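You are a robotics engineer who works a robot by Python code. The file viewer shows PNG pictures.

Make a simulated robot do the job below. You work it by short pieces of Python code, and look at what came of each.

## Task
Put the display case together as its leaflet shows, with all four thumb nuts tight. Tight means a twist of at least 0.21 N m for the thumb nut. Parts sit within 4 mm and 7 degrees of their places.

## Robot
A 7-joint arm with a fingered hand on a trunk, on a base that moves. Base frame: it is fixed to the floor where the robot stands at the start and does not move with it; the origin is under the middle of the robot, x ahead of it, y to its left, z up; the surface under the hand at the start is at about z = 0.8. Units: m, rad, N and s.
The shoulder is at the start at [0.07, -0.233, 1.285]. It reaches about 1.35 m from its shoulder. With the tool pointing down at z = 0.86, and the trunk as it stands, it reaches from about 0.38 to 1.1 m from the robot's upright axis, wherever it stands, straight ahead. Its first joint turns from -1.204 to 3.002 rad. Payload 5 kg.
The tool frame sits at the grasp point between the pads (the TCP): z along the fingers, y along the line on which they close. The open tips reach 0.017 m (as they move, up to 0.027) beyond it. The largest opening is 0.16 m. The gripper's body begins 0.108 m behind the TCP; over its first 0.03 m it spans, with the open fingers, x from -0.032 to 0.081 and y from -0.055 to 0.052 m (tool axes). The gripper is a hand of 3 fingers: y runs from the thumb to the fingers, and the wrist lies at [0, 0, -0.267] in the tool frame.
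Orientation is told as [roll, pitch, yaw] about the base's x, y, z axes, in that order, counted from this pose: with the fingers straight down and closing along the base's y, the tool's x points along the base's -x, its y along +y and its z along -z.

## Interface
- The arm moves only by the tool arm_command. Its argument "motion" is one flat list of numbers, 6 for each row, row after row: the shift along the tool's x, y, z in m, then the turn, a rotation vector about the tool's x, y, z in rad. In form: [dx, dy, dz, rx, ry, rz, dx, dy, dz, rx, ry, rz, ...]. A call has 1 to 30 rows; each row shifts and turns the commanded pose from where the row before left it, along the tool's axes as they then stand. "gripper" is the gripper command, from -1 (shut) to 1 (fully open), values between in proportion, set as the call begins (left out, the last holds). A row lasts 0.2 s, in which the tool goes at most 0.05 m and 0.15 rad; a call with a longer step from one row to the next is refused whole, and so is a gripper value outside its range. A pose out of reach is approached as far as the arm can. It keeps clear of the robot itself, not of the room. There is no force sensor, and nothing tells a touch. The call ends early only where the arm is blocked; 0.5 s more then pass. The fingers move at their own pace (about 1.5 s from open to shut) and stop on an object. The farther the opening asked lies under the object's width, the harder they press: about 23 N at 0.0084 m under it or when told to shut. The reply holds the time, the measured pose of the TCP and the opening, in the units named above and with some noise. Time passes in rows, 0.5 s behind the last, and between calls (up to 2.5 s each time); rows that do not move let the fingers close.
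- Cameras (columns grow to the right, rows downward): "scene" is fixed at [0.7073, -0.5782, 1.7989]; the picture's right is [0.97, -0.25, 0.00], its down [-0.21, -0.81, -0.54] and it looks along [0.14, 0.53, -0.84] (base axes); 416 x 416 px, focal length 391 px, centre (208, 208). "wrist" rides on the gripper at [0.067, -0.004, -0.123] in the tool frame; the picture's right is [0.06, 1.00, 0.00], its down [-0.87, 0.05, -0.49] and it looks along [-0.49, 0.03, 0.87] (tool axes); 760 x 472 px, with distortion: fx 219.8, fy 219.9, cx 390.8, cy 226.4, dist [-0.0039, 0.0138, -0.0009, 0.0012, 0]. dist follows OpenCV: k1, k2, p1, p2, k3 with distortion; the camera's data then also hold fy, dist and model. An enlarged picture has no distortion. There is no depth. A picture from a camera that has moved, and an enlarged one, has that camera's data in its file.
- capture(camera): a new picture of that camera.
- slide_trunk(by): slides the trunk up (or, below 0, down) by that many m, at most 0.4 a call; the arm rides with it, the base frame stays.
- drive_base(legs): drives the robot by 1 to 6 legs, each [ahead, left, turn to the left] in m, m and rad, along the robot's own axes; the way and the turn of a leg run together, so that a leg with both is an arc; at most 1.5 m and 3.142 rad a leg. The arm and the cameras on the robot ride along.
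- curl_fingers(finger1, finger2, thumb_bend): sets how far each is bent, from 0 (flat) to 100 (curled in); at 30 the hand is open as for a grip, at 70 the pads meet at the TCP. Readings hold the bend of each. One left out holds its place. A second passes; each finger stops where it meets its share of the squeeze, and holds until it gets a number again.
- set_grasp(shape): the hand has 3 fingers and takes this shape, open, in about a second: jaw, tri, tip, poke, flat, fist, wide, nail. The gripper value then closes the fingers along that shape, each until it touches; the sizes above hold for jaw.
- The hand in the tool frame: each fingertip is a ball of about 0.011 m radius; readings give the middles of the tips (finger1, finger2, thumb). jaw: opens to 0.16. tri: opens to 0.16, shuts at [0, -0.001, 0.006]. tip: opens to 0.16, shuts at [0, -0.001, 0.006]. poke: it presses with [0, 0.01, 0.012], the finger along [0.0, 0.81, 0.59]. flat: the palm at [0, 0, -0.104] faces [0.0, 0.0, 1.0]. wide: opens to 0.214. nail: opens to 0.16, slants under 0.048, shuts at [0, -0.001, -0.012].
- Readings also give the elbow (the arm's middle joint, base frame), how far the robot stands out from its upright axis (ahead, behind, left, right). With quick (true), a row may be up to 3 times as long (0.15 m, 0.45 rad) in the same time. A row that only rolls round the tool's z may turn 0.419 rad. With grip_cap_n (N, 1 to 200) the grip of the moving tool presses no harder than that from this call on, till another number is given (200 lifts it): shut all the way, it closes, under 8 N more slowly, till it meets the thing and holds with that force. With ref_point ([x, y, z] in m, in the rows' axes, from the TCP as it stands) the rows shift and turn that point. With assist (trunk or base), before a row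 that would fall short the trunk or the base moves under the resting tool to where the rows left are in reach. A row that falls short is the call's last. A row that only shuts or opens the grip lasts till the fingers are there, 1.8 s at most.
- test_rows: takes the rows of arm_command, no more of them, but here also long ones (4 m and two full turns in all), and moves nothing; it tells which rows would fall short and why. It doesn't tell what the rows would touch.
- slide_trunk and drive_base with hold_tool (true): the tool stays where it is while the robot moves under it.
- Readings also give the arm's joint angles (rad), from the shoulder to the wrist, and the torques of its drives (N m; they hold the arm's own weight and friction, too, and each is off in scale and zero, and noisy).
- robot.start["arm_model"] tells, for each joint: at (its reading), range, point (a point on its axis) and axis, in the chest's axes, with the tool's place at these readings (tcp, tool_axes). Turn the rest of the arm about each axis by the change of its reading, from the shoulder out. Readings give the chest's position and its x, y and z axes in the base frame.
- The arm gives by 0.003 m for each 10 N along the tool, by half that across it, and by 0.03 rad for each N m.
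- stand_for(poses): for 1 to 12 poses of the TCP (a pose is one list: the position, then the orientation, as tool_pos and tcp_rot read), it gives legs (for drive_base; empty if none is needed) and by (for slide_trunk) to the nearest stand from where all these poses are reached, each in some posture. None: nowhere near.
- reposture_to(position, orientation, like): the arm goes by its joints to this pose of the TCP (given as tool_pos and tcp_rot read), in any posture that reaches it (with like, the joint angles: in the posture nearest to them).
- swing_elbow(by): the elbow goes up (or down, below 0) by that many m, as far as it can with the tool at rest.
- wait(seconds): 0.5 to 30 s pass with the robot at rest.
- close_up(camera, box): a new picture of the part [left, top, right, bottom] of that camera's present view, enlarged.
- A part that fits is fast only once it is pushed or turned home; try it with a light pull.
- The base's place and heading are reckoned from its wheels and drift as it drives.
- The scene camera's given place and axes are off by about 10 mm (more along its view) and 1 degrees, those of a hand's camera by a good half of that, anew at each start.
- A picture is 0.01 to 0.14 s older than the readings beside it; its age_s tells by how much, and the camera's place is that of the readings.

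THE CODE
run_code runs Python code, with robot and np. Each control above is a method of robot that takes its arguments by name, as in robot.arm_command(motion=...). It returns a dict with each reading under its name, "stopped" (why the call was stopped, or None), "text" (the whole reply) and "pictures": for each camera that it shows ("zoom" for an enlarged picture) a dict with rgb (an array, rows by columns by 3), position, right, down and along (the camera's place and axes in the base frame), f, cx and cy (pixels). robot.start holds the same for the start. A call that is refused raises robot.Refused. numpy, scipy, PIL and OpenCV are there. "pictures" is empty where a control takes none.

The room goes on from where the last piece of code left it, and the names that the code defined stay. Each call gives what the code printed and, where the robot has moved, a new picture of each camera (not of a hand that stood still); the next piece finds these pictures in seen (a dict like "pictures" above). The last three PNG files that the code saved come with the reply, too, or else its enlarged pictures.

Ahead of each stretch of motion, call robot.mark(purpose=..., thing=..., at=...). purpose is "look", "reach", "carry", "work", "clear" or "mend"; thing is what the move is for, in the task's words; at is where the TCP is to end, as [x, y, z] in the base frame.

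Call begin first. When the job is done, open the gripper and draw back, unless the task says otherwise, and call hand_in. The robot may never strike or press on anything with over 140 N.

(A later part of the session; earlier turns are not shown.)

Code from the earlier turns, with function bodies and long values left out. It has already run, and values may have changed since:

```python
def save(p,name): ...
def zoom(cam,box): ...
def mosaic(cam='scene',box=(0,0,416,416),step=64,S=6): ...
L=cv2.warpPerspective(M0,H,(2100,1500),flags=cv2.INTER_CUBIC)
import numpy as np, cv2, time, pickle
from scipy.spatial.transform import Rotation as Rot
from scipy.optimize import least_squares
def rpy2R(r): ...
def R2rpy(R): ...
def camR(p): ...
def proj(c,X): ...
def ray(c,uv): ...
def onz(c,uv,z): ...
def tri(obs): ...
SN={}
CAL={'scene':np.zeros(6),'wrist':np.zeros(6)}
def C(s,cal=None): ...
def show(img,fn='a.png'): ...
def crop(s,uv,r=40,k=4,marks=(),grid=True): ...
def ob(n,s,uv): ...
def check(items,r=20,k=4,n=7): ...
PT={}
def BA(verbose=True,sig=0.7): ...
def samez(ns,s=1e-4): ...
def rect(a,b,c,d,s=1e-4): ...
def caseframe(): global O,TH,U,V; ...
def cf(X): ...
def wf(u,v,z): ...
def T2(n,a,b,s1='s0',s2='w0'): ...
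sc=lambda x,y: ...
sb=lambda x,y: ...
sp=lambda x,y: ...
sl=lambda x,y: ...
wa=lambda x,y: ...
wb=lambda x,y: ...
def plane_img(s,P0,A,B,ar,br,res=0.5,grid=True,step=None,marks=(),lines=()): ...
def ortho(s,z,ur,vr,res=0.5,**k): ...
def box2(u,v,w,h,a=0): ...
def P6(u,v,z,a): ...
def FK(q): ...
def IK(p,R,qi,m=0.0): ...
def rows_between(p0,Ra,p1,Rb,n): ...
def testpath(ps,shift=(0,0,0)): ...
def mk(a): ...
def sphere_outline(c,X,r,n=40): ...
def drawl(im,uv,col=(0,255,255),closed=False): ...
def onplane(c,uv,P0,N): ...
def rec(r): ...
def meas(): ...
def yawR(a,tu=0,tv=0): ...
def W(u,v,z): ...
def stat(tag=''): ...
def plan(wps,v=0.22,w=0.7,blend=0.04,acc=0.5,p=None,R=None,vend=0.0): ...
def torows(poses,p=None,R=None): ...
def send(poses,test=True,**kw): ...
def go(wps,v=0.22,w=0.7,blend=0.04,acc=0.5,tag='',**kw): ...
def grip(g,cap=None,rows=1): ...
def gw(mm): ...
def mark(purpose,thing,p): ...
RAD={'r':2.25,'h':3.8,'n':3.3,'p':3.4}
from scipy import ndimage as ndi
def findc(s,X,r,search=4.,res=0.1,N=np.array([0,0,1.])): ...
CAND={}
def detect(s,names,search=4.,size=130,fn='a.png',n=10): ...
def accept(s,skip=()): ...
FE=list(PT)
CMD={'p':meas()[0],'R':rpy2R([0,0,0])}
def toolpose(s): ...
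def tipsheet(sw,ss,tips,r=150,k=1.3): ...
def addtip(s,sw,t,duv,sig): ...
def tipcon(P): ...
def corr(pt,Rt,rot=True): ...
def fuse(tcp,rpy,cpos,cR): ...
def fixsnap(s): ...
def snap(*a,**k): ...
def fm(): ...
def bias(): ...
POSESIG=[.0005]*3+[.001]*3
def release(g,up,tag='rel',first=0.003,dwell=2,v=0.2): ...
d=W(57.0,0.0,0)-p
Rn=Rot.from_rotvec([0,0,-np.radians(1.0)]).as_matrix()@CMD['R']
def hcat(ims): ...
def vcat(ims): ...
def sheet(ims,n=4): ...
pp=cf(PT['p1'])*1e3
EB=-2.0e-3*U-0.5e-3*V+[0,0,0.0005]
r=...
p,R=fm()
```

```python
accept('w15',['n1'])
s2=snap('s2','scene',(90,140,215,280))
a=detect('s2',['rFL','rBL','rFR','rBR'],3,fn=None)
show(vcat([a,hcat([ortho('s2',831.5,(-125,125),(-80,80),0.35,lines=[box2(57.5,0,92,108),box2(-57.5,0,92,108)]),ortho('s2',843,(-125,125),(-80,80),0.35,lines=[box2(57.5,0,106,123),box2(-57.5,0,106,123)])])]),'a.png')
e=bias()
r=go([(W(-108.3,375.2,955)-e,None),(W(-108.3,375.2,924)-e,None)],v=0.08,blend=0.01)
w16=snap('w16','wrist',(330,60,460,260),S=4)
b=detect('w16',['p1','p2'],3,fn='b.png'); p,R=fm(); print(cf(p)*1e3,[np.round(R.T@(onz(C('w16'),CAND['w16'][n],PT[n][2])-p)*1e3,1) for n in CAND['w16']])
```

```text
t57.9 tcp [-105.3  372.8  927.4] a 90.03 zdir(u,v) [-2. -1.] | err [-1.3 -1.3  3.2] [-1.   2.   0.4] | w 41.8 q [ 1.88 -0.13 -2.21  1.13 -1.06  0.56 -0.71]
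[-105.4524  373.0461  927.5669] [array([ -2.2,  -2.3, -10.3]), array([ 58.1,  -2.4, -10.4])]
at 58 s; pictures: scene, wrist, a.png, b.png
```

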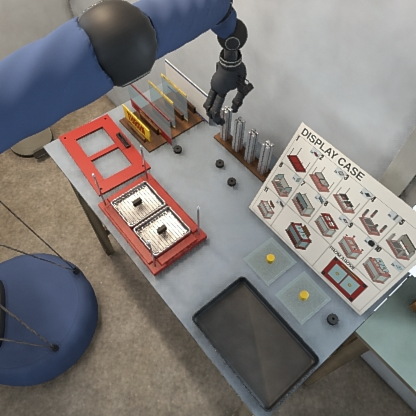

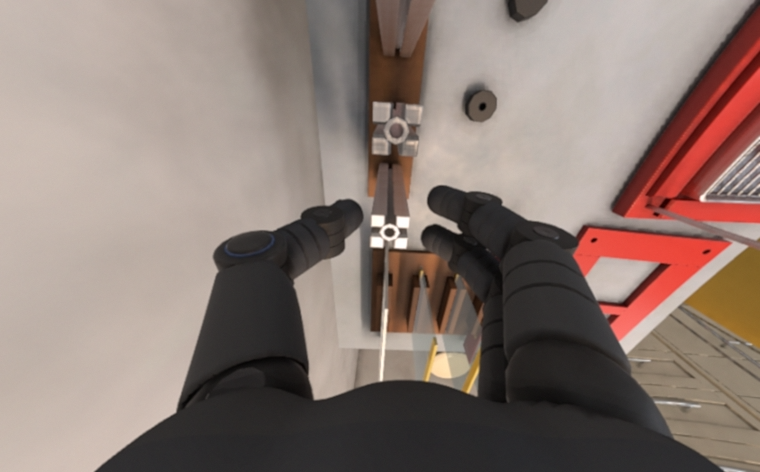

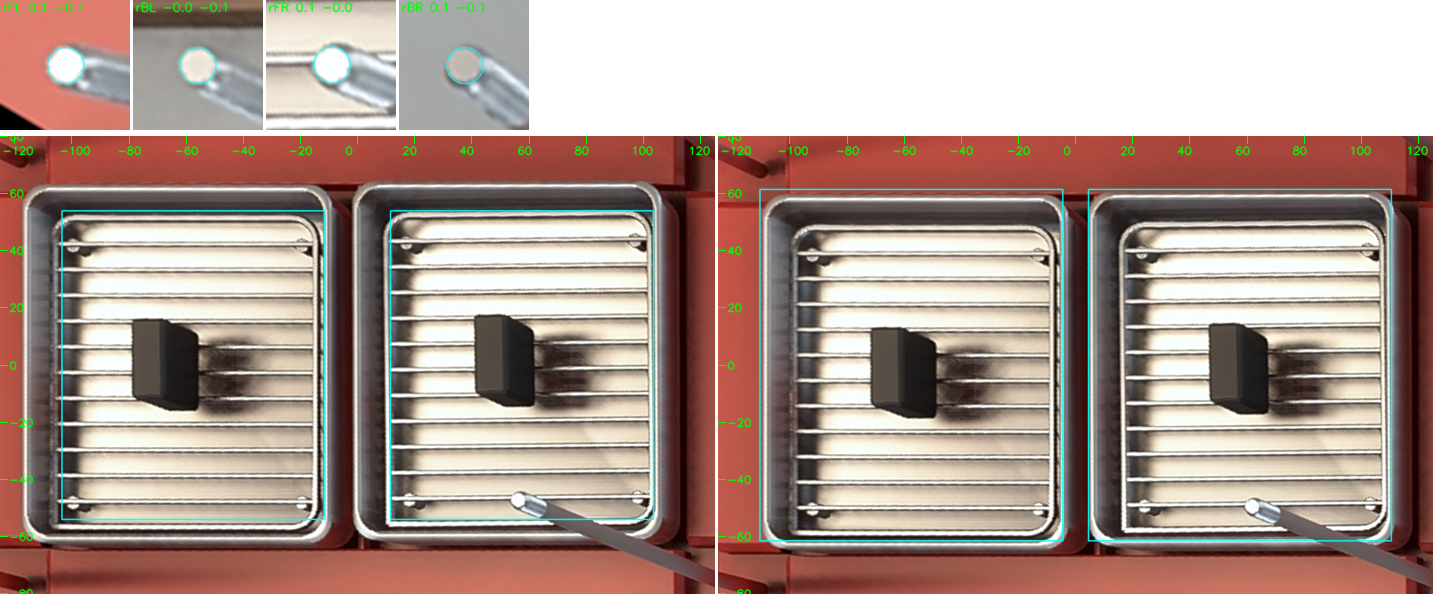

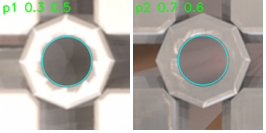

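```python
accept('w16'); sd=BA(False); caseframe(); print(O,np.degrees(TH),PT['rFL'],CAL['wrist']*1e3)
ims=[]
for s in ('s2','w13','w14'):
    ims.append(ortho(s,832,(-112,-88),(-62,-38),0.08,grid=True,step=5,marks=[(-98,-45)]))
ims.append(ortho('s2',832,(-32,-8),(-62,-38),0.08,step=5,marks=[(-18,-45)]))
for s in ('s2','w13','w14'):
    ims.append(ortho(s,853,(-72,-48),(-20,16),0.1,step=5,lines=[box2(-60,-2.3,11,27)]))
ims.append(ortho('s2',853,(45,69),(-20,16),0.1,step=5,lines=[box2(57,-1,11,27)]))
ims.append(ortho('s0',828.5,(42.5,66.5),(155,191),0.1,step=5,lines=[box2(54.5,173,11,27,5.7)]))
show(vcat([hcat(ims[:4]),hcat(ims[4:])]))
```

```text
[ 0.7006 -0.      0.    ] 25.302865703737144 [0.5794 0.081  0.9728] [-2.0126  0.7217 -9.7158 -2.2797 -0.0726  0.8145]
at 58 s; pictures: a.png
```

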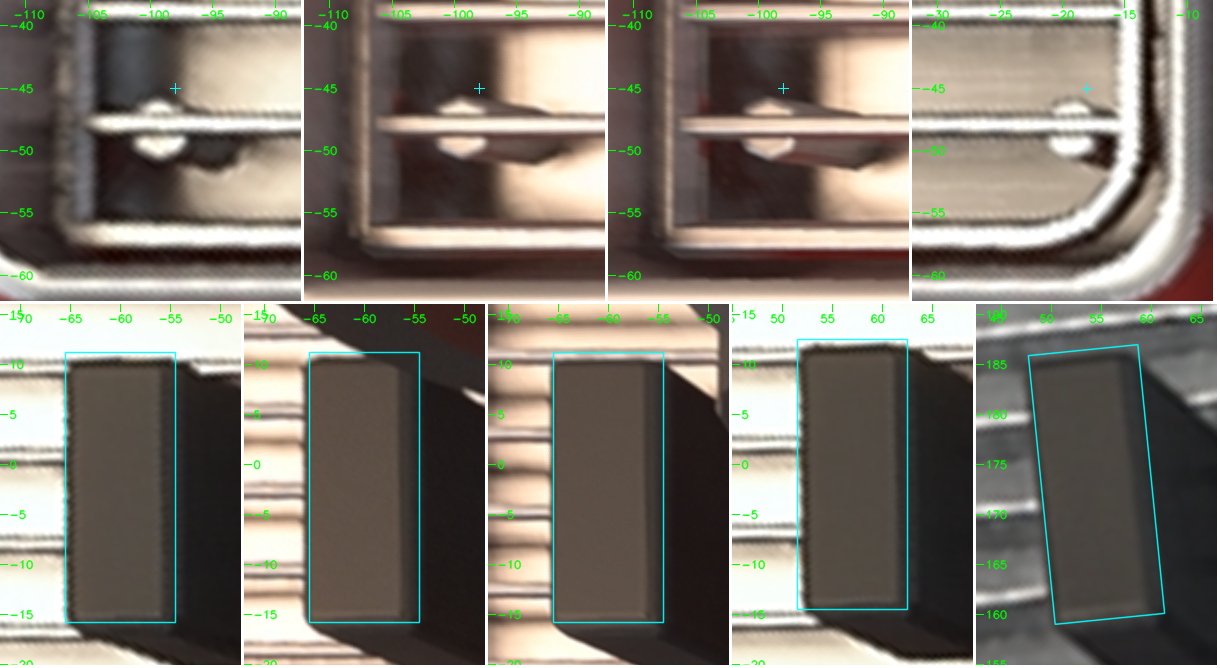

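```python
mark('mend','first rack',W(-60.2,-2.6,852.5))
EB=-2.0e-3*U-0.3e-3*V+[0,0,0.0005]
p0=CMD['p']
r=go([(p0+[0,0,0.085],None,0.15),(W(-60.2,-2.6,1020)-EB,yawR(0)),(W(-60.2,-2.6,885)-EB,None,0.18)],v=0.25,w=0.72,blend=[0.03,0.05],gripper=gw(34))
w17=snap('w17','wrist',(300,90,490,290),S=4)
p,R=fm(); print(cf(p)*1e3)
show(hcat([ortho('w17',853,(-80,-40),(-25,25),0.12,step=5,lines=[box2(-60.2,-2.6,10,26)]),ortho('w17',832,(-120,5),(-70,60),0.3,lines=[box2(-60.2,-2.6,92,108.5)]),ortho('w17',843,(-120,5),(-70,60),0.3,lines=[box2(-56.9,-2.1,105,122.5)])]))
```

```text
t61.9 tcp [-59.4  -2.6 884.8] a 0.19 zdir(u,v) [ 1. -2.] | err [-1.2 -0.3  0.3] [-2.  -1.   3.4] | w 35.1 q [ 1.86  0.39 -2.01  2.18 -1.16  0.04  1.29]
[-59.2311  -2.9215 885.5709]
at 62 s; pictures: scene, wrist, a.png
```

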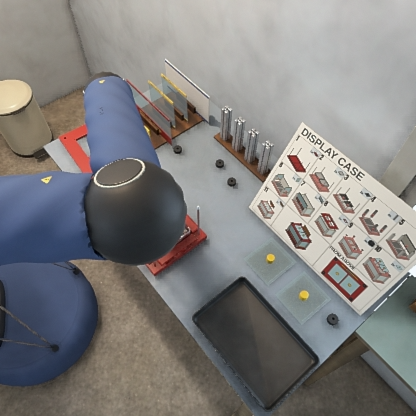

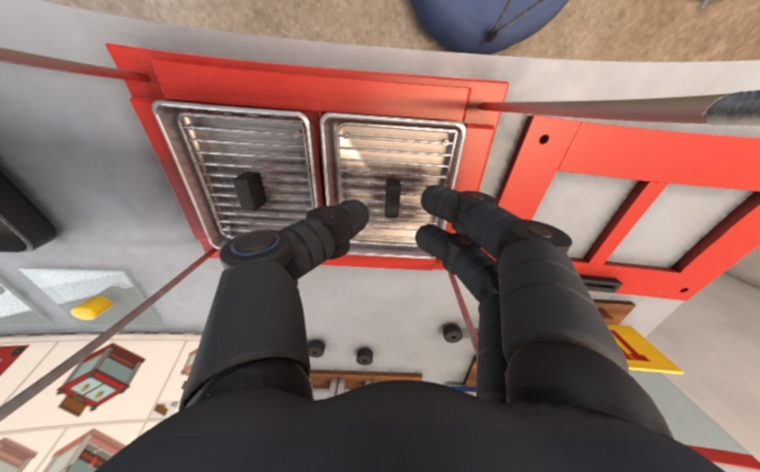

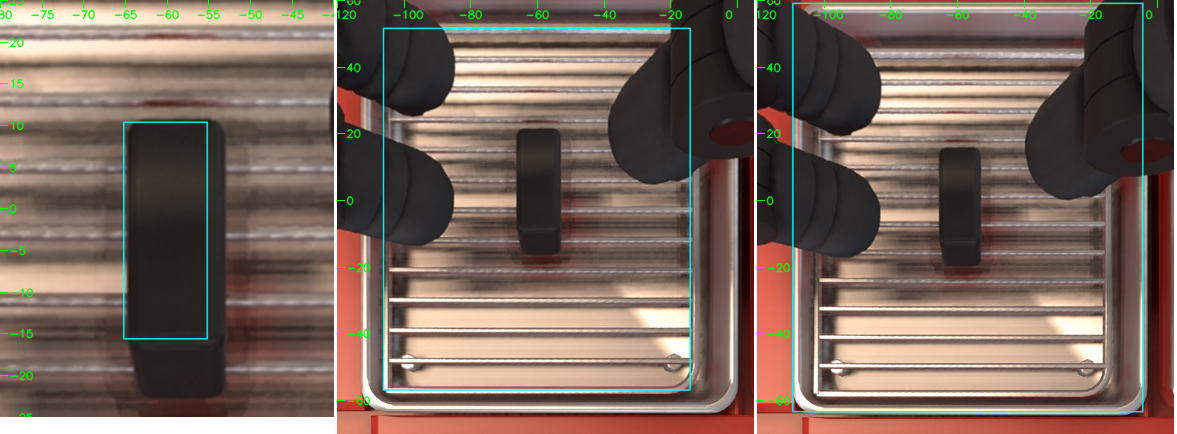

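```python
e=bias()
r=go([(W(-59.2,-2.8,852.8)-e,None)],v=0.1)
r=grip(-1,cap=15,rows=3); p,R=fm(); print(cf(p)*1e3)
if r['gripper_width']>0.014: r=grip(-1,rows=2)
p0=CMD['p']; d=2.3e-3*U+1.7e-3*V
r=go([(p0+[0,0,0.005],None),(p0+d+[0,0,0.005],None),(p0+d,None)],v=0.03,blend=0.002)
w18=snap('w18','wrist',(300,90,490,290),S=4)
p,R=fm(); print(cf(p)*1e3)
show(hcat([ortho('w18',832,(-120,5),(-70,60),0.3,lines=[box2(-57.3,-1,92,108.5)]),ortho('w18',843,(-120,5),(-70,60),0.3,lines=[box2(-56.9,-2.1,105,122.5)])]))
```

```text
t63.0 tcp [-58.2  -4.  852. ] a 0.25 zdir(u,v) [0. 0.] | err [-0.1 -1.9  0.3] [0.  0.  4.4] | w 35.2 q [ 1.81  0.38 -2.03  2.16 -1.15 -0.02  1.28]
grip t64.7 tcp [-58.1  -4.  851.7] a 0.25 zdir(u,v) [0. 0.] | err [ 0.1 -1.8 -0. ] [0.  0.  4.4] | w 10.0 q [ 1.81  0.38 -2.03  2.16 -1.15 -0.02  1.28]
  tips [[14.5, 14.3, 5.8], [-14.5, 14.6, 5.6], [-0.2, -14.7, 4.2]] [68.0, 68.0, 68.0]
[-58.4739  -3.9296 852.4392]
 t65.7 tcp [-59.   -2.2 853.6] a 0.25 zdir(u,v) [-2. -0.] | err [-3.2 -1.7  1.9] [-0.   2.   4.4] | w 9.2 q [ 1.8   0.39 -2.03  2.15 -1.15 -0.02  1.27]
[-58.848   -2.4252 853.0841]
at 66 s; pictures: scene, wrist, a.png
```

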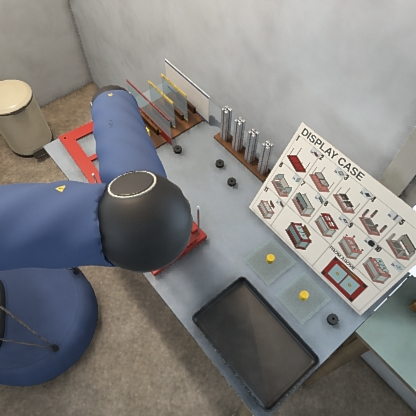

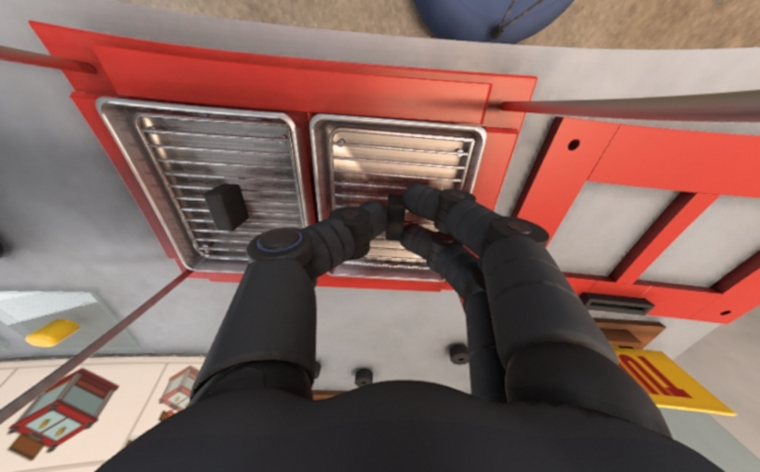

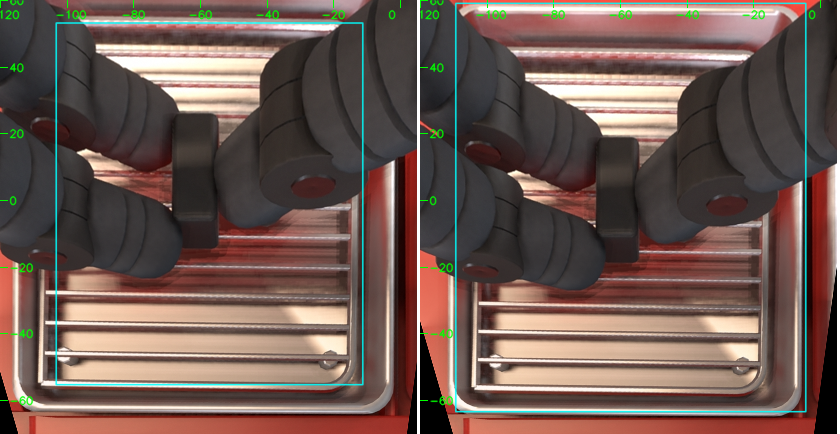

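```python
p0=CMD['p']; d=3.6e-3*U+0.3e-3*V; Rn=Rot.from_rotvec([0,0,np.radians(0.8)]).as_matrix()@CMD['R']; up=np.array([0,0,0.007])
r=send([(p0+up*.6,CMD['R']),(p0+up,CMD['R']),(p0+up+d*.5,Rn),(p0+up+d,Rn),(p0+up+d,Rn),(p0+up*.5+d,Rn),(p0+d+[0,0,0.0005],Rn)]); stat()
w18=snap('w18','wrist',(300,90,490,290),S=4)
p,R=fm(); print(cf(p)*1e3)
show(hcat([ortho('w18',832,(-120,5),(-70,60),0.3,lines=[box2(-57.3,-1,92,108.5)]),ortho('w18',843,(-120,5),(-70,60),0.3,lines=[box2(-56.9,-2.1,105,122.5)])]))
```

```text
t67.4 tcp [-55.1  -1.9 853.6] a 0.71 zdir(u,v) [-1.  1.] | err [-2.8 -1.7  1.4] [ 1.   1.  -1.6] | w 9.2 q [ 1.81  0.39 -2.04  2.15 -1.14 -0.01  1.25]
[-54.4747  -1.7989 853.63  ]
at 67 s; pictures: scene, wrist, a.png
```

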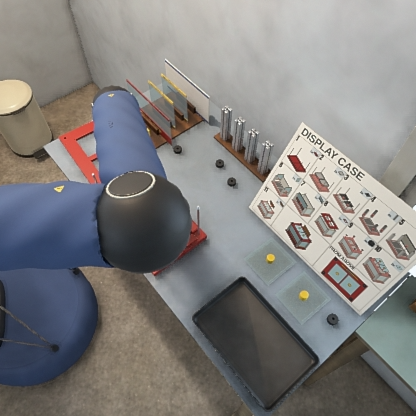

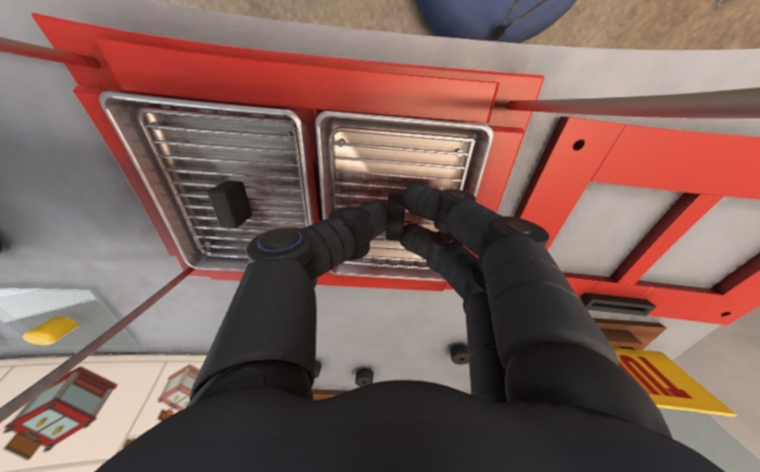

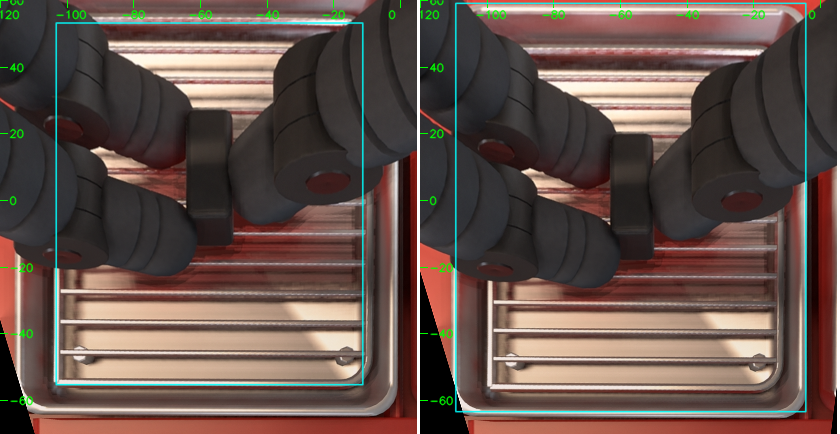

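```python
mark('clear','first rack',W(-55,-2,900))
r=rec(robot.arm_command(motion=[0.]*18,gripper=gw(42),grip_cap_n=200)); stat()
pp=cf(PT['p1'])*1e3; print(pp)
mark('reach','first post',W(pp[0],pp[1],925))
EB=-2.3e-3*U-0.3e-3*V+[0,0,0.001]
r=go([(W(-55,-2,1010)-EB,None),(W(pp[0],pp[1]+1.5,1020)-EB,yawR(90)),(W(pp[0],pp[1]+1.5,965)-EB,None,0.12),(W(pp[0],pp[1]+1.5,924)-EB,None,0.07)],v=0.25,w=0.72,blend=[0.07,0.03,0.0])
def postrel(nm,sn):
    s=snap(sn,'wrist',(340,170,440,280),S=5); c=C(s)
    Y,im,q,d=findc(s,PT[nm],3.4,5); p,R=fm(); print('post top in tool',np.round(R.T@(Y-p)*1e3,1),'tcp',np.round(cf(p)*1e3,1)); return R.T@(Y-p),im
x,im=postrel('p1','w19'); show(im)
```

```text
t69.3 tcp [-54.1  -1.7 852.9] a 0.71 zdir(u,v) [-1.  1.] | err [-1.8 -1.5  0.7] [ 1.   1.  -1.6] | w 41.1 q [ 1.81  0.39 -2.04  2.15 -1.14 -0.01  1.25]
[-107.9535  375.1015  937.7824]
 t73.7 tcp [-107.4  377.6  923.2] a 90.03 zdir(u,v) [-1. -4.] | err [-1.8  0.7  0.2] [-4.   1.   0.6] | w 42.5 q [ 1.88 -0.14 -2.23  1.11 -1.05  0.57 -0.72]
post top in tool [ -0.5   1.9 -15.1] tcp [-106.9  377.4  922.7]
at 74 s; pictures: scene, wrist, a.png
```

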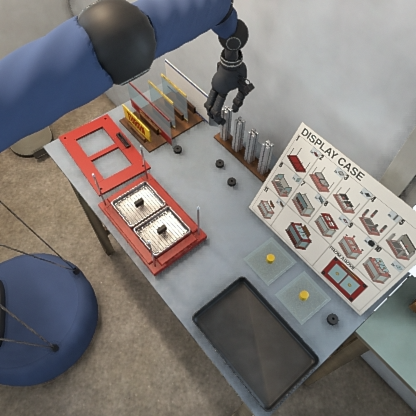

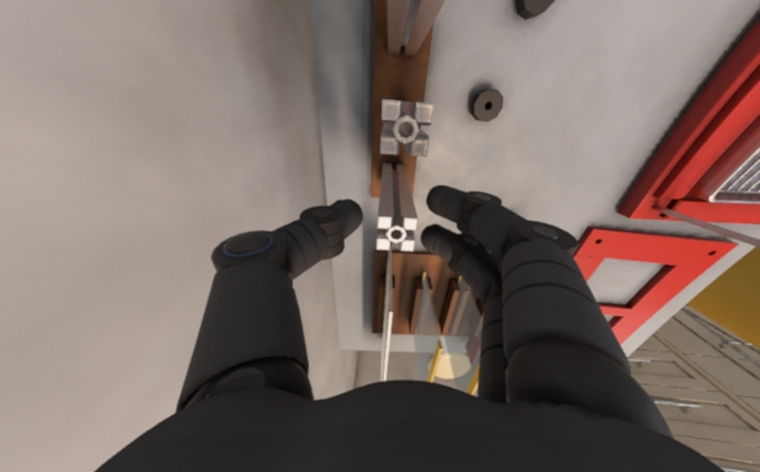

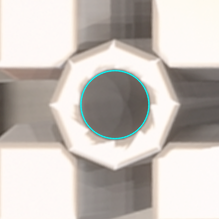

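```python
for nm,uv in (('p1',sp(250,349)),('p4',sp(476,553))):
    X=PT[nm]+0.012*U-0.012*V; print(nm,'bottom z',onplane(C('s0'),np.array(uv,float),X,U)[2],onplane(C('s0'),np.array(uv,float),X,V)[2])
def shut(cap,wmax,wmin=0):
    r=grip(-1,cap=cap,rows=3)
    if r['gripper_width']*1e3>wmax: r=grip(-1,rows=2)
    assert wmin<r['gripper_width']*1e3<wmax
    return r
shut(12,26,17)
p,R=fm(); ZT=(PT['p1'][2]-p[2]); print('top above tcp',ZT,cf(p)*1e3)
mark('carry','first post',W(-125,75,938))
p0=CMD['p']; L=0.1315
zh=(0.9728+0.012+L-ZT)*1e3
r=go([(p0+[0,0,0.05],None,0.08),(np.r_[p0[:2],zh*1e-3+0.01],None),(W(-125,76.5,zh+10)-EB,None),(W(-125,76.5,zh)-EB,None,0.05)],v=0.22,blend=[0,0.05,0.01])
w20=snap('w20','wrist',(330,100,460,280),S=6)
show(w20['img'])
```

```text
p1 bottom z 0.8066301111535595 0.8103225672678113
p4 bottom z 0.8065945697882247 0.8108758701116934
grip t75.7 tcp [-107.2  377.5  923.7] a 90.03 zdir(u,v) [-1. -4.] | err [-1.6  0.6  0.7] [-4.   1.   0.6] | w 15.9 q [ 1.88 -0.14 -2.23  1.11 -1.06  0.57 -0.72]
  tips [[15.2, 12.0, 3.9], [-15.1, 21.7, 6.9], [-0.2, -17.3, 4.2]] [70.0, 65.0, 66.0]
Traceback (most recent call last):
  File "code51", line 8, in <module>
    shut(12,26,17)
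    ~~~~^^^^^^^^^^
  File "code51", line 6, in shut
    assert wmin<r['gripper_width']*1e3<wmax
           ^^^^^^^^^^^^^^^^^^^^^^^^^^^^^^^^
AssertionError
at 76 s; pictures: scene, wrist
```

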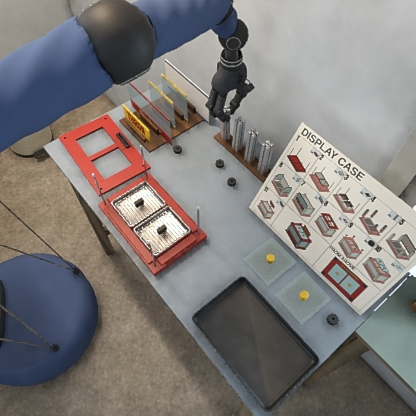

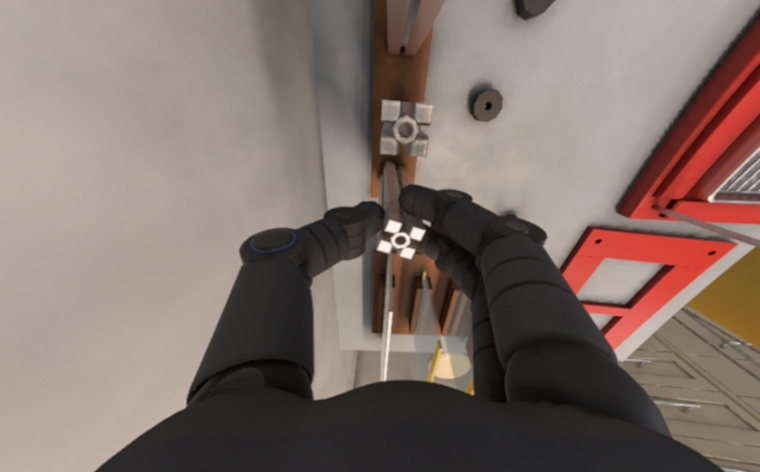

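```python
w20=snap('w20','wrist',(335,150,461,275),S=6)
s3=snap('s3','scene',(195,70,264,160),S=6)
show(hcat([np.uint8(255*(w20['img']/255.)**0.7),ortho('w20',938,(-135,-85),(350,400),0.1),s3['img']]))
```

```text
at 76 s; pictures: a.png
```

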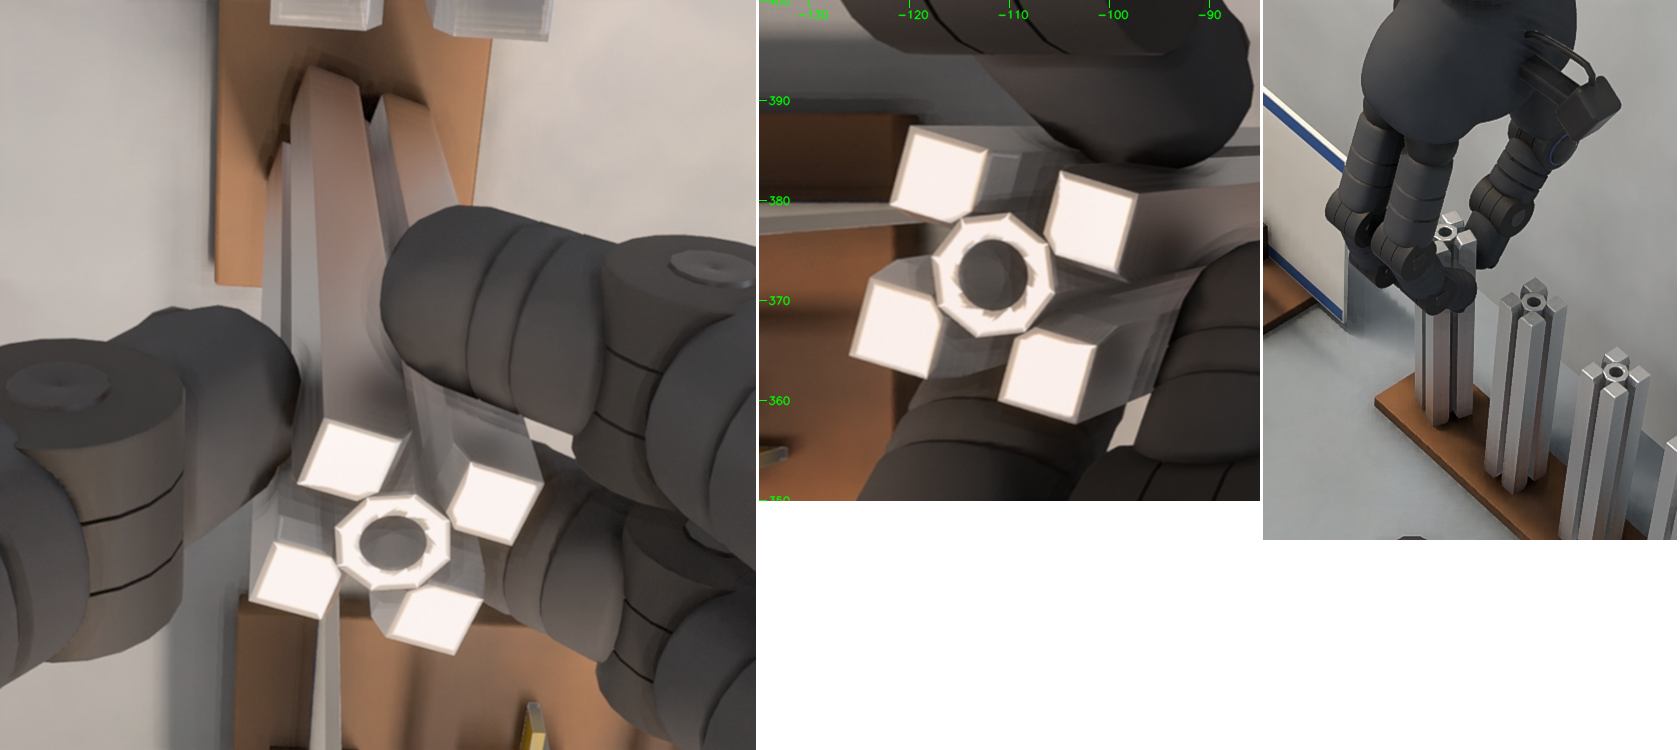

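```python
mark('mend','first post',W(-107,377,923))
r=grip(gw(46),rows=4)
def postfit(sn,X0,rng=25,show_=True):
    """post top pose from a wrist snap: centre by bore, yaw by the four squares"""
    s=SN[sn]; Y,im,q,d=findc(s,X0,3.4,6)
    I=plane_img(s,Y,U,V,(-20,20),(-20,20),0.1,grid=False); g=cv2.GaussianBlur(np.log(I.astype(np.float32).mean(-1)+12),(0,0),1.2)
    gx=cv2.Sobel(g,cv2.CV_32F,1,0); gy=-cv2.Sobel(g,cv2.CV_32F,0,1)
    t=np.r_[np.linspace(-11,-5,13),np.linspace(5,11,13)]; best=[]
    angs=np.arange(-45,45,0.25)
    for a in angs:
        sc_=0
        for k in range(4):
            n=np.array([np.cos(np.radians(a+90*k)),np.sin(np.radians(a+90*k))]); tt=np.array([-n[1],n[0]])
            P=11.9*n+t[:,None]*tt; co=[200-P[:,1]*10,200+P[:,0]*10]
            sc_+=np.sqrt(np.abs(ndi.map_coordinates(gx,co,order=1)*n[0]+ndi.map_coordinates(gy,co,order=1)*n[1])).sum()
        best.append(sc_)
    a=angs[int(np.argmax(ndi.gaussian_filter1d(np.array(best),2,mode='wrap')))]
    im=plane_img(s,Y,U,V,(-20,20),(-20,20),0.13,grid=False,lines=[box2(0,0,24,24,a)],marks=[(0,0)])
    return Y,a,im
w21=snap('w21','wrist',(335,150,461,280),S=5)
Y,a,im=postfit('w21',PT['p1']); p,R=fm(); print(cf(Y)*1e3,a,'in tool',R.T@(Y-p)*1e3); show(im)
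```

```text
grip t77.5 tcp [-107.2  377.5  923.7] a 90.03 zdir(u,v) [-1. -4.] | err [-1.6  0.6  0.7] [-4.   1.   0.6] | w 45.1 q [ 1.88 -0.14 -2.22  1.11 -1.05  0.57 -0.72]
  tips [[15.3, 33.1, 6.3], [-15.1, 33.5, 5.1], [0.2, -35.6, 5.0]] [59.0, 59.0, 59.0]
[-107.2301  375.9108  937.7824] -15.75 in tool [ -0.52     1.5583 -14.5758]
at 78 s; pictures: scene, wrist, a.png
```

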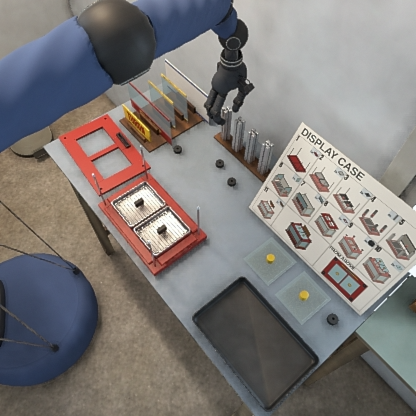

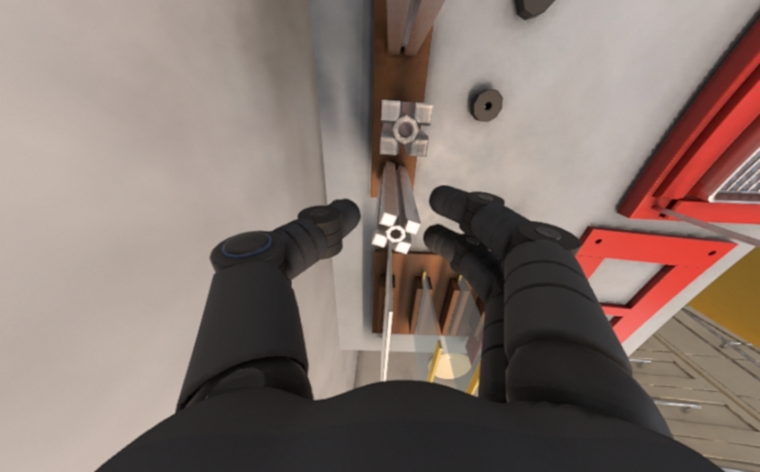

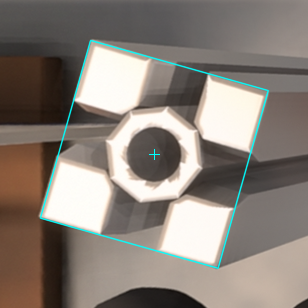

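```python
PIN=np.array([-0.0078,0.0012,0]); PA=21.0
def pinpose(Y,a,z,base=90):
    R=yawR(a+base+PA); p=Y-R@PIN; p[2]=z; return p,R
pt,Rt=pinpose(Y,a,0.9232)
e=bias()
r=go([(pt-e,Rt)],v=0.03,w=0.3)
w22=snap('w22','wrist',(335,150,461,280),S=5)
Y2,a2,im=postfit('w22',Y); p,R=fm(); x=R.T@(Y2-p)*1e3; print(cf(Y2)*1e3,a2,'in tool',x); show(im)
if abs(x[0]+7.8)<1.5:
    r=rec(robot.curl_fingers(finger2=74,thumb_bend=74)); stat(); print(r['fingertips'],r['bend'])
    w23=snap('w23','wrist',(335,150,461,280),S=5)
    Y3,a3,im=postfit('w23',Y); p,R=fm(); x=R.T@(Y3-p)*1e3; print(cf(Y3)*1e3,a3,'in tool',x); show(hcat([im,w23['img']]))
```

```text
t78.5 tcp [-100.2  378.   922.8] a 95.42 zdir(u,v) [-0.9 -1.1] | err [-1.7  0.6 -0.2] [-1.1  0.9  3. ] | w 45.1 q [ 1.86 -0.12 -2.2   1.1  -1.08  0.55 -0.83]
[-106.9179  375.821   937.7824] -15.75 in tool [ -6.8787   1.0081 -14.993 ]
 t79.7 tcp [-100.2  378.1  923.2] a 95.42 zdir(u,v) [-0.9 -1.1] | err [-1.7  0.8  0.2] [-1.1  0.9  3. ] | w 37.3 q [ 1.86 -0.12 -2.2   1.1  -1.08  0.55 -0.83]
[[0.0153, 0.0331, 0.0063], [-0.015, 0.0218, 0.006], [-0.0002, -0.0166, 0.0055]] [59.0, 65.0, 68.0]
[-107.4229  372.8459  937.7824] -16.75 in tool [ -7.6602   4.0473 -14.5872]
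at 80 s; pictures: scene, wrist, a.png
```

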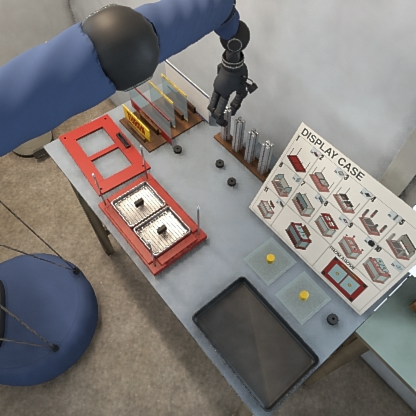

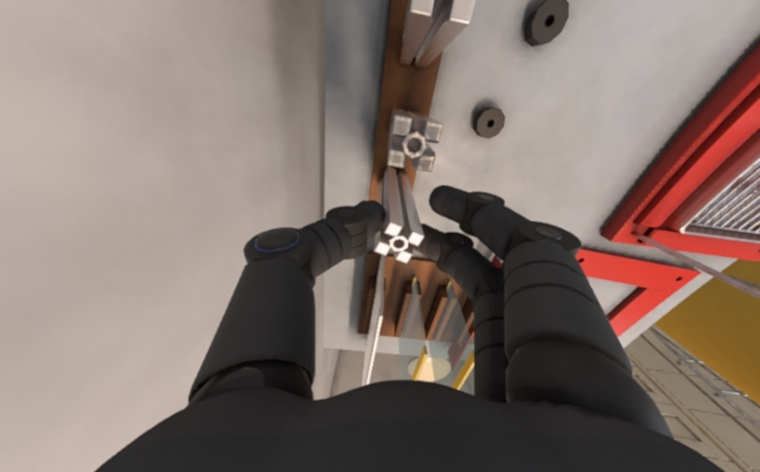

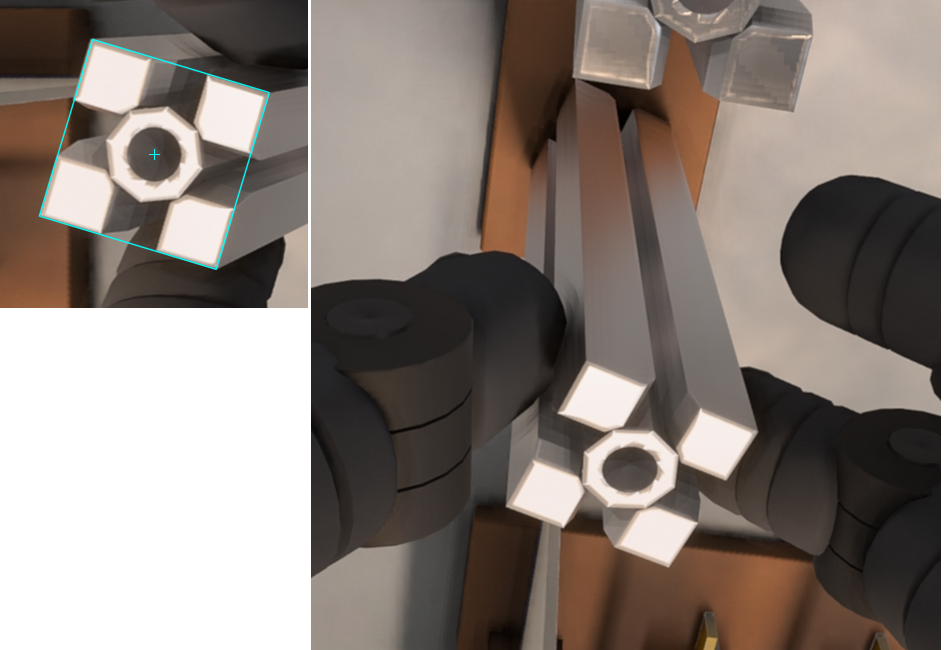

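```python
p,R=fm(); ZT=(PT['p1'][2]-p[2]); L=0.130
mark('carry','first post',W(-125,75,938))
p0=CMD['p']+(Y2-Y3)*0.9
PIN3=R.T@(Y3-p)
Rt=yawR(90+R2rpy(R)[2]*180/np.pi-np.degrees(TH)-90-a3)
pt=PT['rBL']+[0,0,0.014+L]-Rt@PIN3
EB=-2.3e-3*U-0.3e-3*V+[0,0,0.0005]
poses=[(p0,CMD['R'])]*2+plan([(p0+[0,0,0.05],None,0.08),(np.r_[p0[:2],pt[2]+0.01],None),(pt-EB+[0,0,0.01],Rt),(pt-EB,None,0.04)],v=0.22,blend=[0,0.05,0.008],p=p0)
r=send(poses); stat(); print(r['fingertips'])
w24=snap('w24','wrist',(335,130,461,280),S=6)
show(w24['img'])
```

```text
t83.6 tcp [-118.9   79.6 1101.8] a 111.69 zdir(u,v) [0.9 0.4] | err [-1.7 -2.3  0.2] [ 0.4 -0.9 -6.8] | w 37.0 q [ 2.2   0.26 -1.93  2.   -1.14  0.46 -0.66]
[[0.0153, 0.0331, 0.0063], [-0.015, 0.0218, 0.006], [-0.0003, -0.0169, 0.0065]]
at 84 s; pictures: scene, wrist, a.png
```

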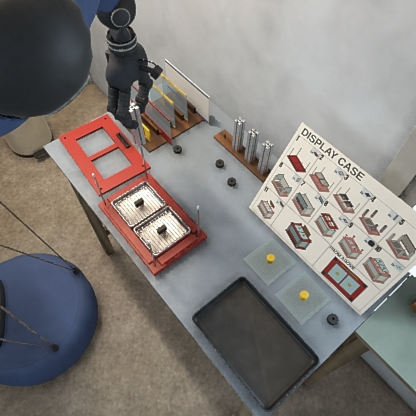

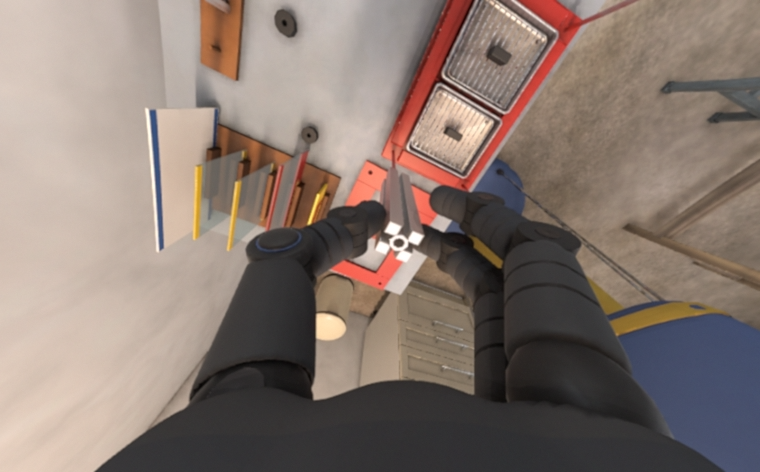

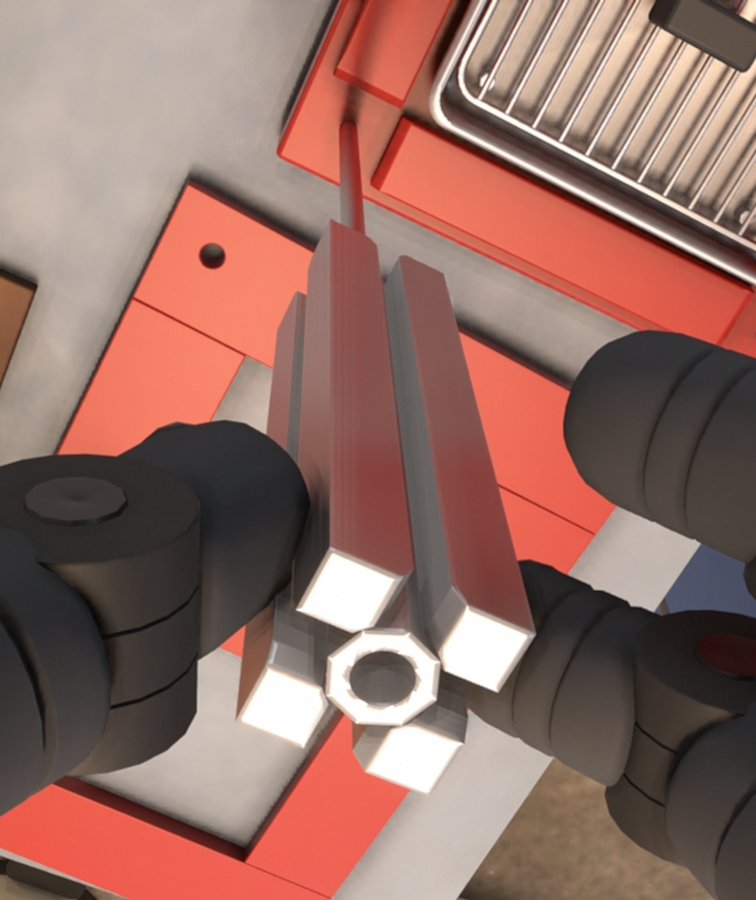

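```python
lib7=r'''
def edge_search(s,A,B,n,rng,pol=None):
    """sample n points on 3D segment A-B, find image edge along normal; returns pts3d, uv found, normal, strength"""
    c=C(s); t=(np.arange(n)+.5)/n; X=A+t[:,None]*(B-A); uv=proj(c,X); d=proj(c,B)-proj(c,A); ln=np.linalg.norm(d); d/=ln; nr=np.array([-d[1],d[0]])
    if 'lg' not in s: s['lg']=cv2.GaussianBlur(np.log(s['img'].astype(np.float32)+15),(0,0),0.8)
    k=np.arange(-rng-1,rng+1.01,0.5); hl=min(ln/n/2,6); al=np.linspace(-hl,hl,5)
    P=uv[:,None,None,:]+k[None,:,None,None]*nr+al[None,None,:,None]*d
    pr=cv2.remap(s['lg'],P[...,0].reshape(n,-1).astype(np.float32),P[...,1].reshape(n,-1).astype(np.float32),cv2.INTER_LINEAR,borderMode=cv2.BORDER_REPLICATE).reshape(n,len(k),5,3).mean(2)
    g=np.linalg.norm(pr[:,2:]-pr[:,:-2],axis=-1); kk=k[1:-1]
    gw_=g*np.exp(-0.5*(kk/(rng*0.8))**2); i=np.clip(gw_.argmax(1),1,len(kk)-2); ar=np.arange(n)
    a,b,e=g[ar,i-1],g[ar,i],g[ar,i+1]; den=a-2*b+e; off=kk[i]+0.5*np.clip(np.where(den<-1e-9,0.5*(a-e)/np.minimum(den,-1e-9),0),-1,1)
    h,w=s['img'].shape[:2]; ok=(uv[:,0]>3)&(uv[:,0]<w-3)&(uv[:,1]>3)&(uv[:,1]<h-3)
    return t,uv+off[:,None]*nr,nr,b*ok
def fitmodel(model,x0,sx,rngs=(10,6,3),extra=None,thr=0.02):
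    """model(x)-> list of (snapname,A,B,n)"""
    x=np.array(x0,float); sx=np.array(sx,float)
    for rng in rngs:
        segs=model(x); F=[edge_search(SN[sn],A,B,n,rng) for sn,A,B,n in segs]
        def f(y):
            xx=x0+y*sx; cs={}; r=[y]
            for (sn,A,B,n),(t,uv,nr,g) in zip(model(xx),F):
                if sn not in cs: cs[sn]=C(sn)
                r.append(((proj(cs[sn],A+t[:,None]*(B-A))-uv)@nr)*(g>thr)/1.0)
            if extra: r.append(extra(xx))
            return np.concatenate(r)
        res=least_squares(f,(x-x0)/sx,loss='soft_l1' if rng>4 else 'cauchy',f_scale=1.0); x=x0+res.x*sx
    sd=np.sqrt(np.diag(np.linalg.inv(res.jac.T@res.jac)))*sx
    return x,sd,np.median(np.abs(res.fun[len(x):]))
def overlay(sn,segs,box=None,k=1,gamma=0.8):
    im=np.uint8(255*(SN[sn]['img']/255.)**gamma); c=C(sn)
    if box is None: box=(0,0,im.shape[1],im.shape[0])
    x0,y0,x1,y1=[int(b) for b in box]
    im=cv2.warpAffine(im,np.array([[k,0,-k*x0],[0,k,-k*y0]],float),(int((x1-x0)*k),int((y1-y0)*k)),flags=cv2.INTER_CUBIC if k>=1 else cv2.INTER_LINEAR)
    for s_,A,B,n in segs:
        if s_==sn: drawl(im,(proj(c,np.array([A,B]))-[x0,y0])*k)
    return im
def Rcase(a,tu=0,tv=0):
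    """object axes: yaw a (rad) from the case, top leaning by tu,tv along U,V"""
    return Rot.from_rotvec(tu*V-tv*U).as_matrix()@np.array([U,V,[0,0,1]]).T@Rot.from_rotvec([0,0,a]).as_matrix()
def rodsegs(sn,X,z0,z1,n,r=0.003):
    d=X-C(sn)['pos']; d[2]=0; D=np.linalg.norm(d); d/=D; t=np.array([-d[1],d[0],0])
    return [(sn,np.r_[(X+s*r*t-d*r*r/D)[:2],z0],np.r_[(X+s*r*t-d*r*r/D)[:2],z1],n) for s in(1,-1)]
'''
open('lib7.py','w').write(lib7); exec(lib7)
uv=proj(C('s0'),PT['rBL']+[0,0,0.06])/6
s4=snap('s4','scene',(uv[0]-34,uv[1]-34,uv[0]+35,uv[1]+35))
def postsegs(x,sw,ss=None,k=0):
    """x: top centre (u,v,z mm), yaw, lean u, lean v, length; k: quarter turns of the camera side"""
    T=W(*x[:3]); R=Rcase(x[3]+k*np.pi/2,x[4],x[5]); Lm=x[6]; P=lambda a,b,z:T+R@np.array([a,b,z])*1e-3
    h=11.9; S=[]
    for s in (1,-1):
        S+=[(sw,P(-h,s*4.5,0),P(-h,s*11,0),4),(sw,P(-11,s*h,0),P(-5,s*h,0),4),(sw,P(h,s*4.5,-Lm),P(h,s*11,-Lm),4)]
    S+=[(sw,P(5,-h,0),P(11,-h,0),3),(sw,P(h,-h,-3),P(h,-h,-Lm+2),14),(sw,P(h,h,-5),P(h,h,-Lm+2),10),(sw,P(-h,h,-85),P(-h,h,-Lm+2),5),(sw,P(5,h,-Lm),P(11,h,-Lm),2)]
    for t in np.arange(8)*np.pi/4: S.append((sw,P(3.45*np.cos(t-.2),3.45*np.sin(t-.2),0),P(3.45*np.cos(t+.2),3.45*np.sin(t+.2),0),1))
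    if ss:
        R=Rcase(x[3],x[4],x[5])
        S+=[(ss,P(h,h,-45),P(h,h,-Lm+2),10),(ss,P(-h,-h,-60),P(-h,-h,-Lm+2),10)]
        for s in (1,-1): S+=[(ss,P(h,s*4.5,-Lm),P(h,s*11,-Lm),3),(ss,P(s*4.5,-h,-Lm),P(s*11,-h,-Lm),3)]
    return S
p,R=fm(); T=cf(p+R@PIN3)*1e3; x0=np.r_[T,0,0,0,130.]
clicks=[((12,12,-130),(331,219)),((12,-12,-130),(444,273)),((-12,12,0),(236,718)),((-12,-12,0),(428,795)),((12,-12,0),(536,633)),((0,0,0),(383,677))]
def f(y):
    x=np.r_[y,130]; T=W(*x[:3]); R=Rcase(*x[3:6]); return np.concatenate([proj(C('w24'),T+R@np.array(a)*1e-3)-b for a,b in clicks]+[[(y[2]-x0[2])/0.5]])
res=least_squares(f,x0[:6],x_scale=[1,1,1,.01,.01,.01]); x1=np.r_[res.x,130]; print(x1,np.round(res.fun,1))
segs=postsegs(x1,'w24','s4')+rodsegs('w24',PT['rBL'],0.8205,0.88,5)+rodsegs('s4',PT['rBL'],0.9,0.972,5)
show(hcat([overlay('w24',segs,(200,80,600,830)),overlay('s4',segs,(100,0,330,414),1.8)]))
```

```text
[-124.0433   73.592  1115.4238   -0.0154    0.0032   -0.0018  130.    ] [ 0.1 -0.8 -0.   0.8 -1.3  0.7  0.7  0.   0.7 -0.1 -0.1 -0.4 -1.6]
at 84 s; pictures: a.png
```

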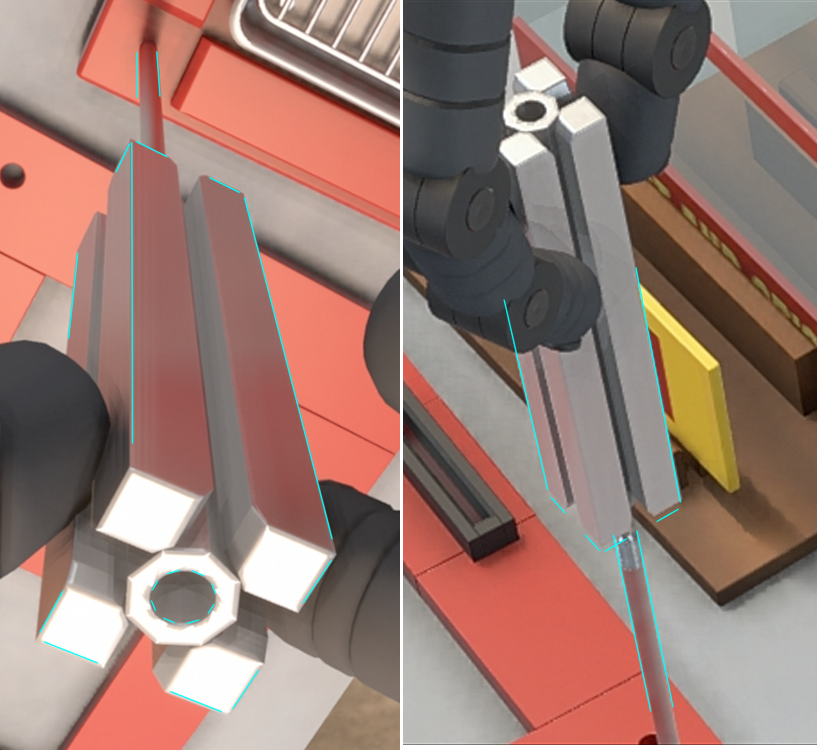

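```python
def circsegs(sn,X,r,n=8):
    return [(sn,X+r*1e-3*(np.cos(t-.2)*U+np.sin(t-.2)*V)*1.013,X+r*1e-3*(np.cos(t+.2)*U+np.sin(t+.2)*V)*1.013,1) for t in np.arange(n)*2*np.pi/n]
def postpose(sw,ss,rod,x0,feats=(),k=0,rz=(0.823,0.87),view=True,sL=0.3):
    def model(x):
        SN[sw]['d']=x[7:13]
        S=postsegs(x[:7],sw,ss,k)+rodsegs(sw,PT[rod],rz[0],rz[1],6)
        for n in feats: S+=circsegs(sw,PT[n],RAD[n[0]])
        return S
    xx=np.r_[x0,np.zeros(6)]
    x,sd,m=fitmodel(model,xx,np.r_[3,3,1.0,.05,.03,.03,sL,POSESIG],rngs=(10,5,3))
    segs=model(x); R=Rcase(*x[3:6]); B=cf(W(*x[:3])-R[:,2]*x[6]*1e-3)*1e3; rd=cf(PT[rod])*1e3
    print('top',np.round(x[:3],2),'yaw %.2f'%np.degrees(x[3]),'lean',np.round(x[4:6]*1e3,1),'L %.1f'%x[6],'d',np.round(x[7:]*1e3,1),'med %.2f'%m,'| bottom-rod',np.round(B-rd,2))
    if view:
        c=C(sw); uv=proj(c,np.array([W(*x[:3]),PT[rod]*[1,1,0]+[0,0,0.82]])); ims=[overlay(sw,segs,(uv[:,0].min()-170,uv[:,1].min()-40,uv[:,0].max()+170,uv[:,1].max()+140),0.7)]
        if ss: uv=proj(C(ss),W(*B)); ims.append(overlay(ss,segs,(uv[0]-70,uv[1]-170,uv[0]+70,uv[1]+80),2))
        show(hcat(ims))
    return x[:7],B-rd
xp,db=postpose('w24','s4','rBL',x1,['hBR'],sL=2)
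xq,db2=postpose('w24',None,'rBL',np.r_[x1[:6],xp[6]],['hBR'],view=False)
```

```text
top [-124.31   73.73 1116.38] yaw -0.56 lean [ 2.1 -3.2] L 129.0 d [-0.1  0.6  0.1 -0.1 -0.3 -0.2] med 0.53 | bottom-rod [ 0.45 -0.85 14.69]
top [-124.14   73.88 1116.22] yaw -0.63 lean [ 2.3 -3.1] L 129.0 d [-0.2  0.2  0.1 -0.6 -0.3 -0.1] med 0.70 | bottom-rod [ 0.57 -0.72 14.51]
at 84 s; pictures: a.png
```

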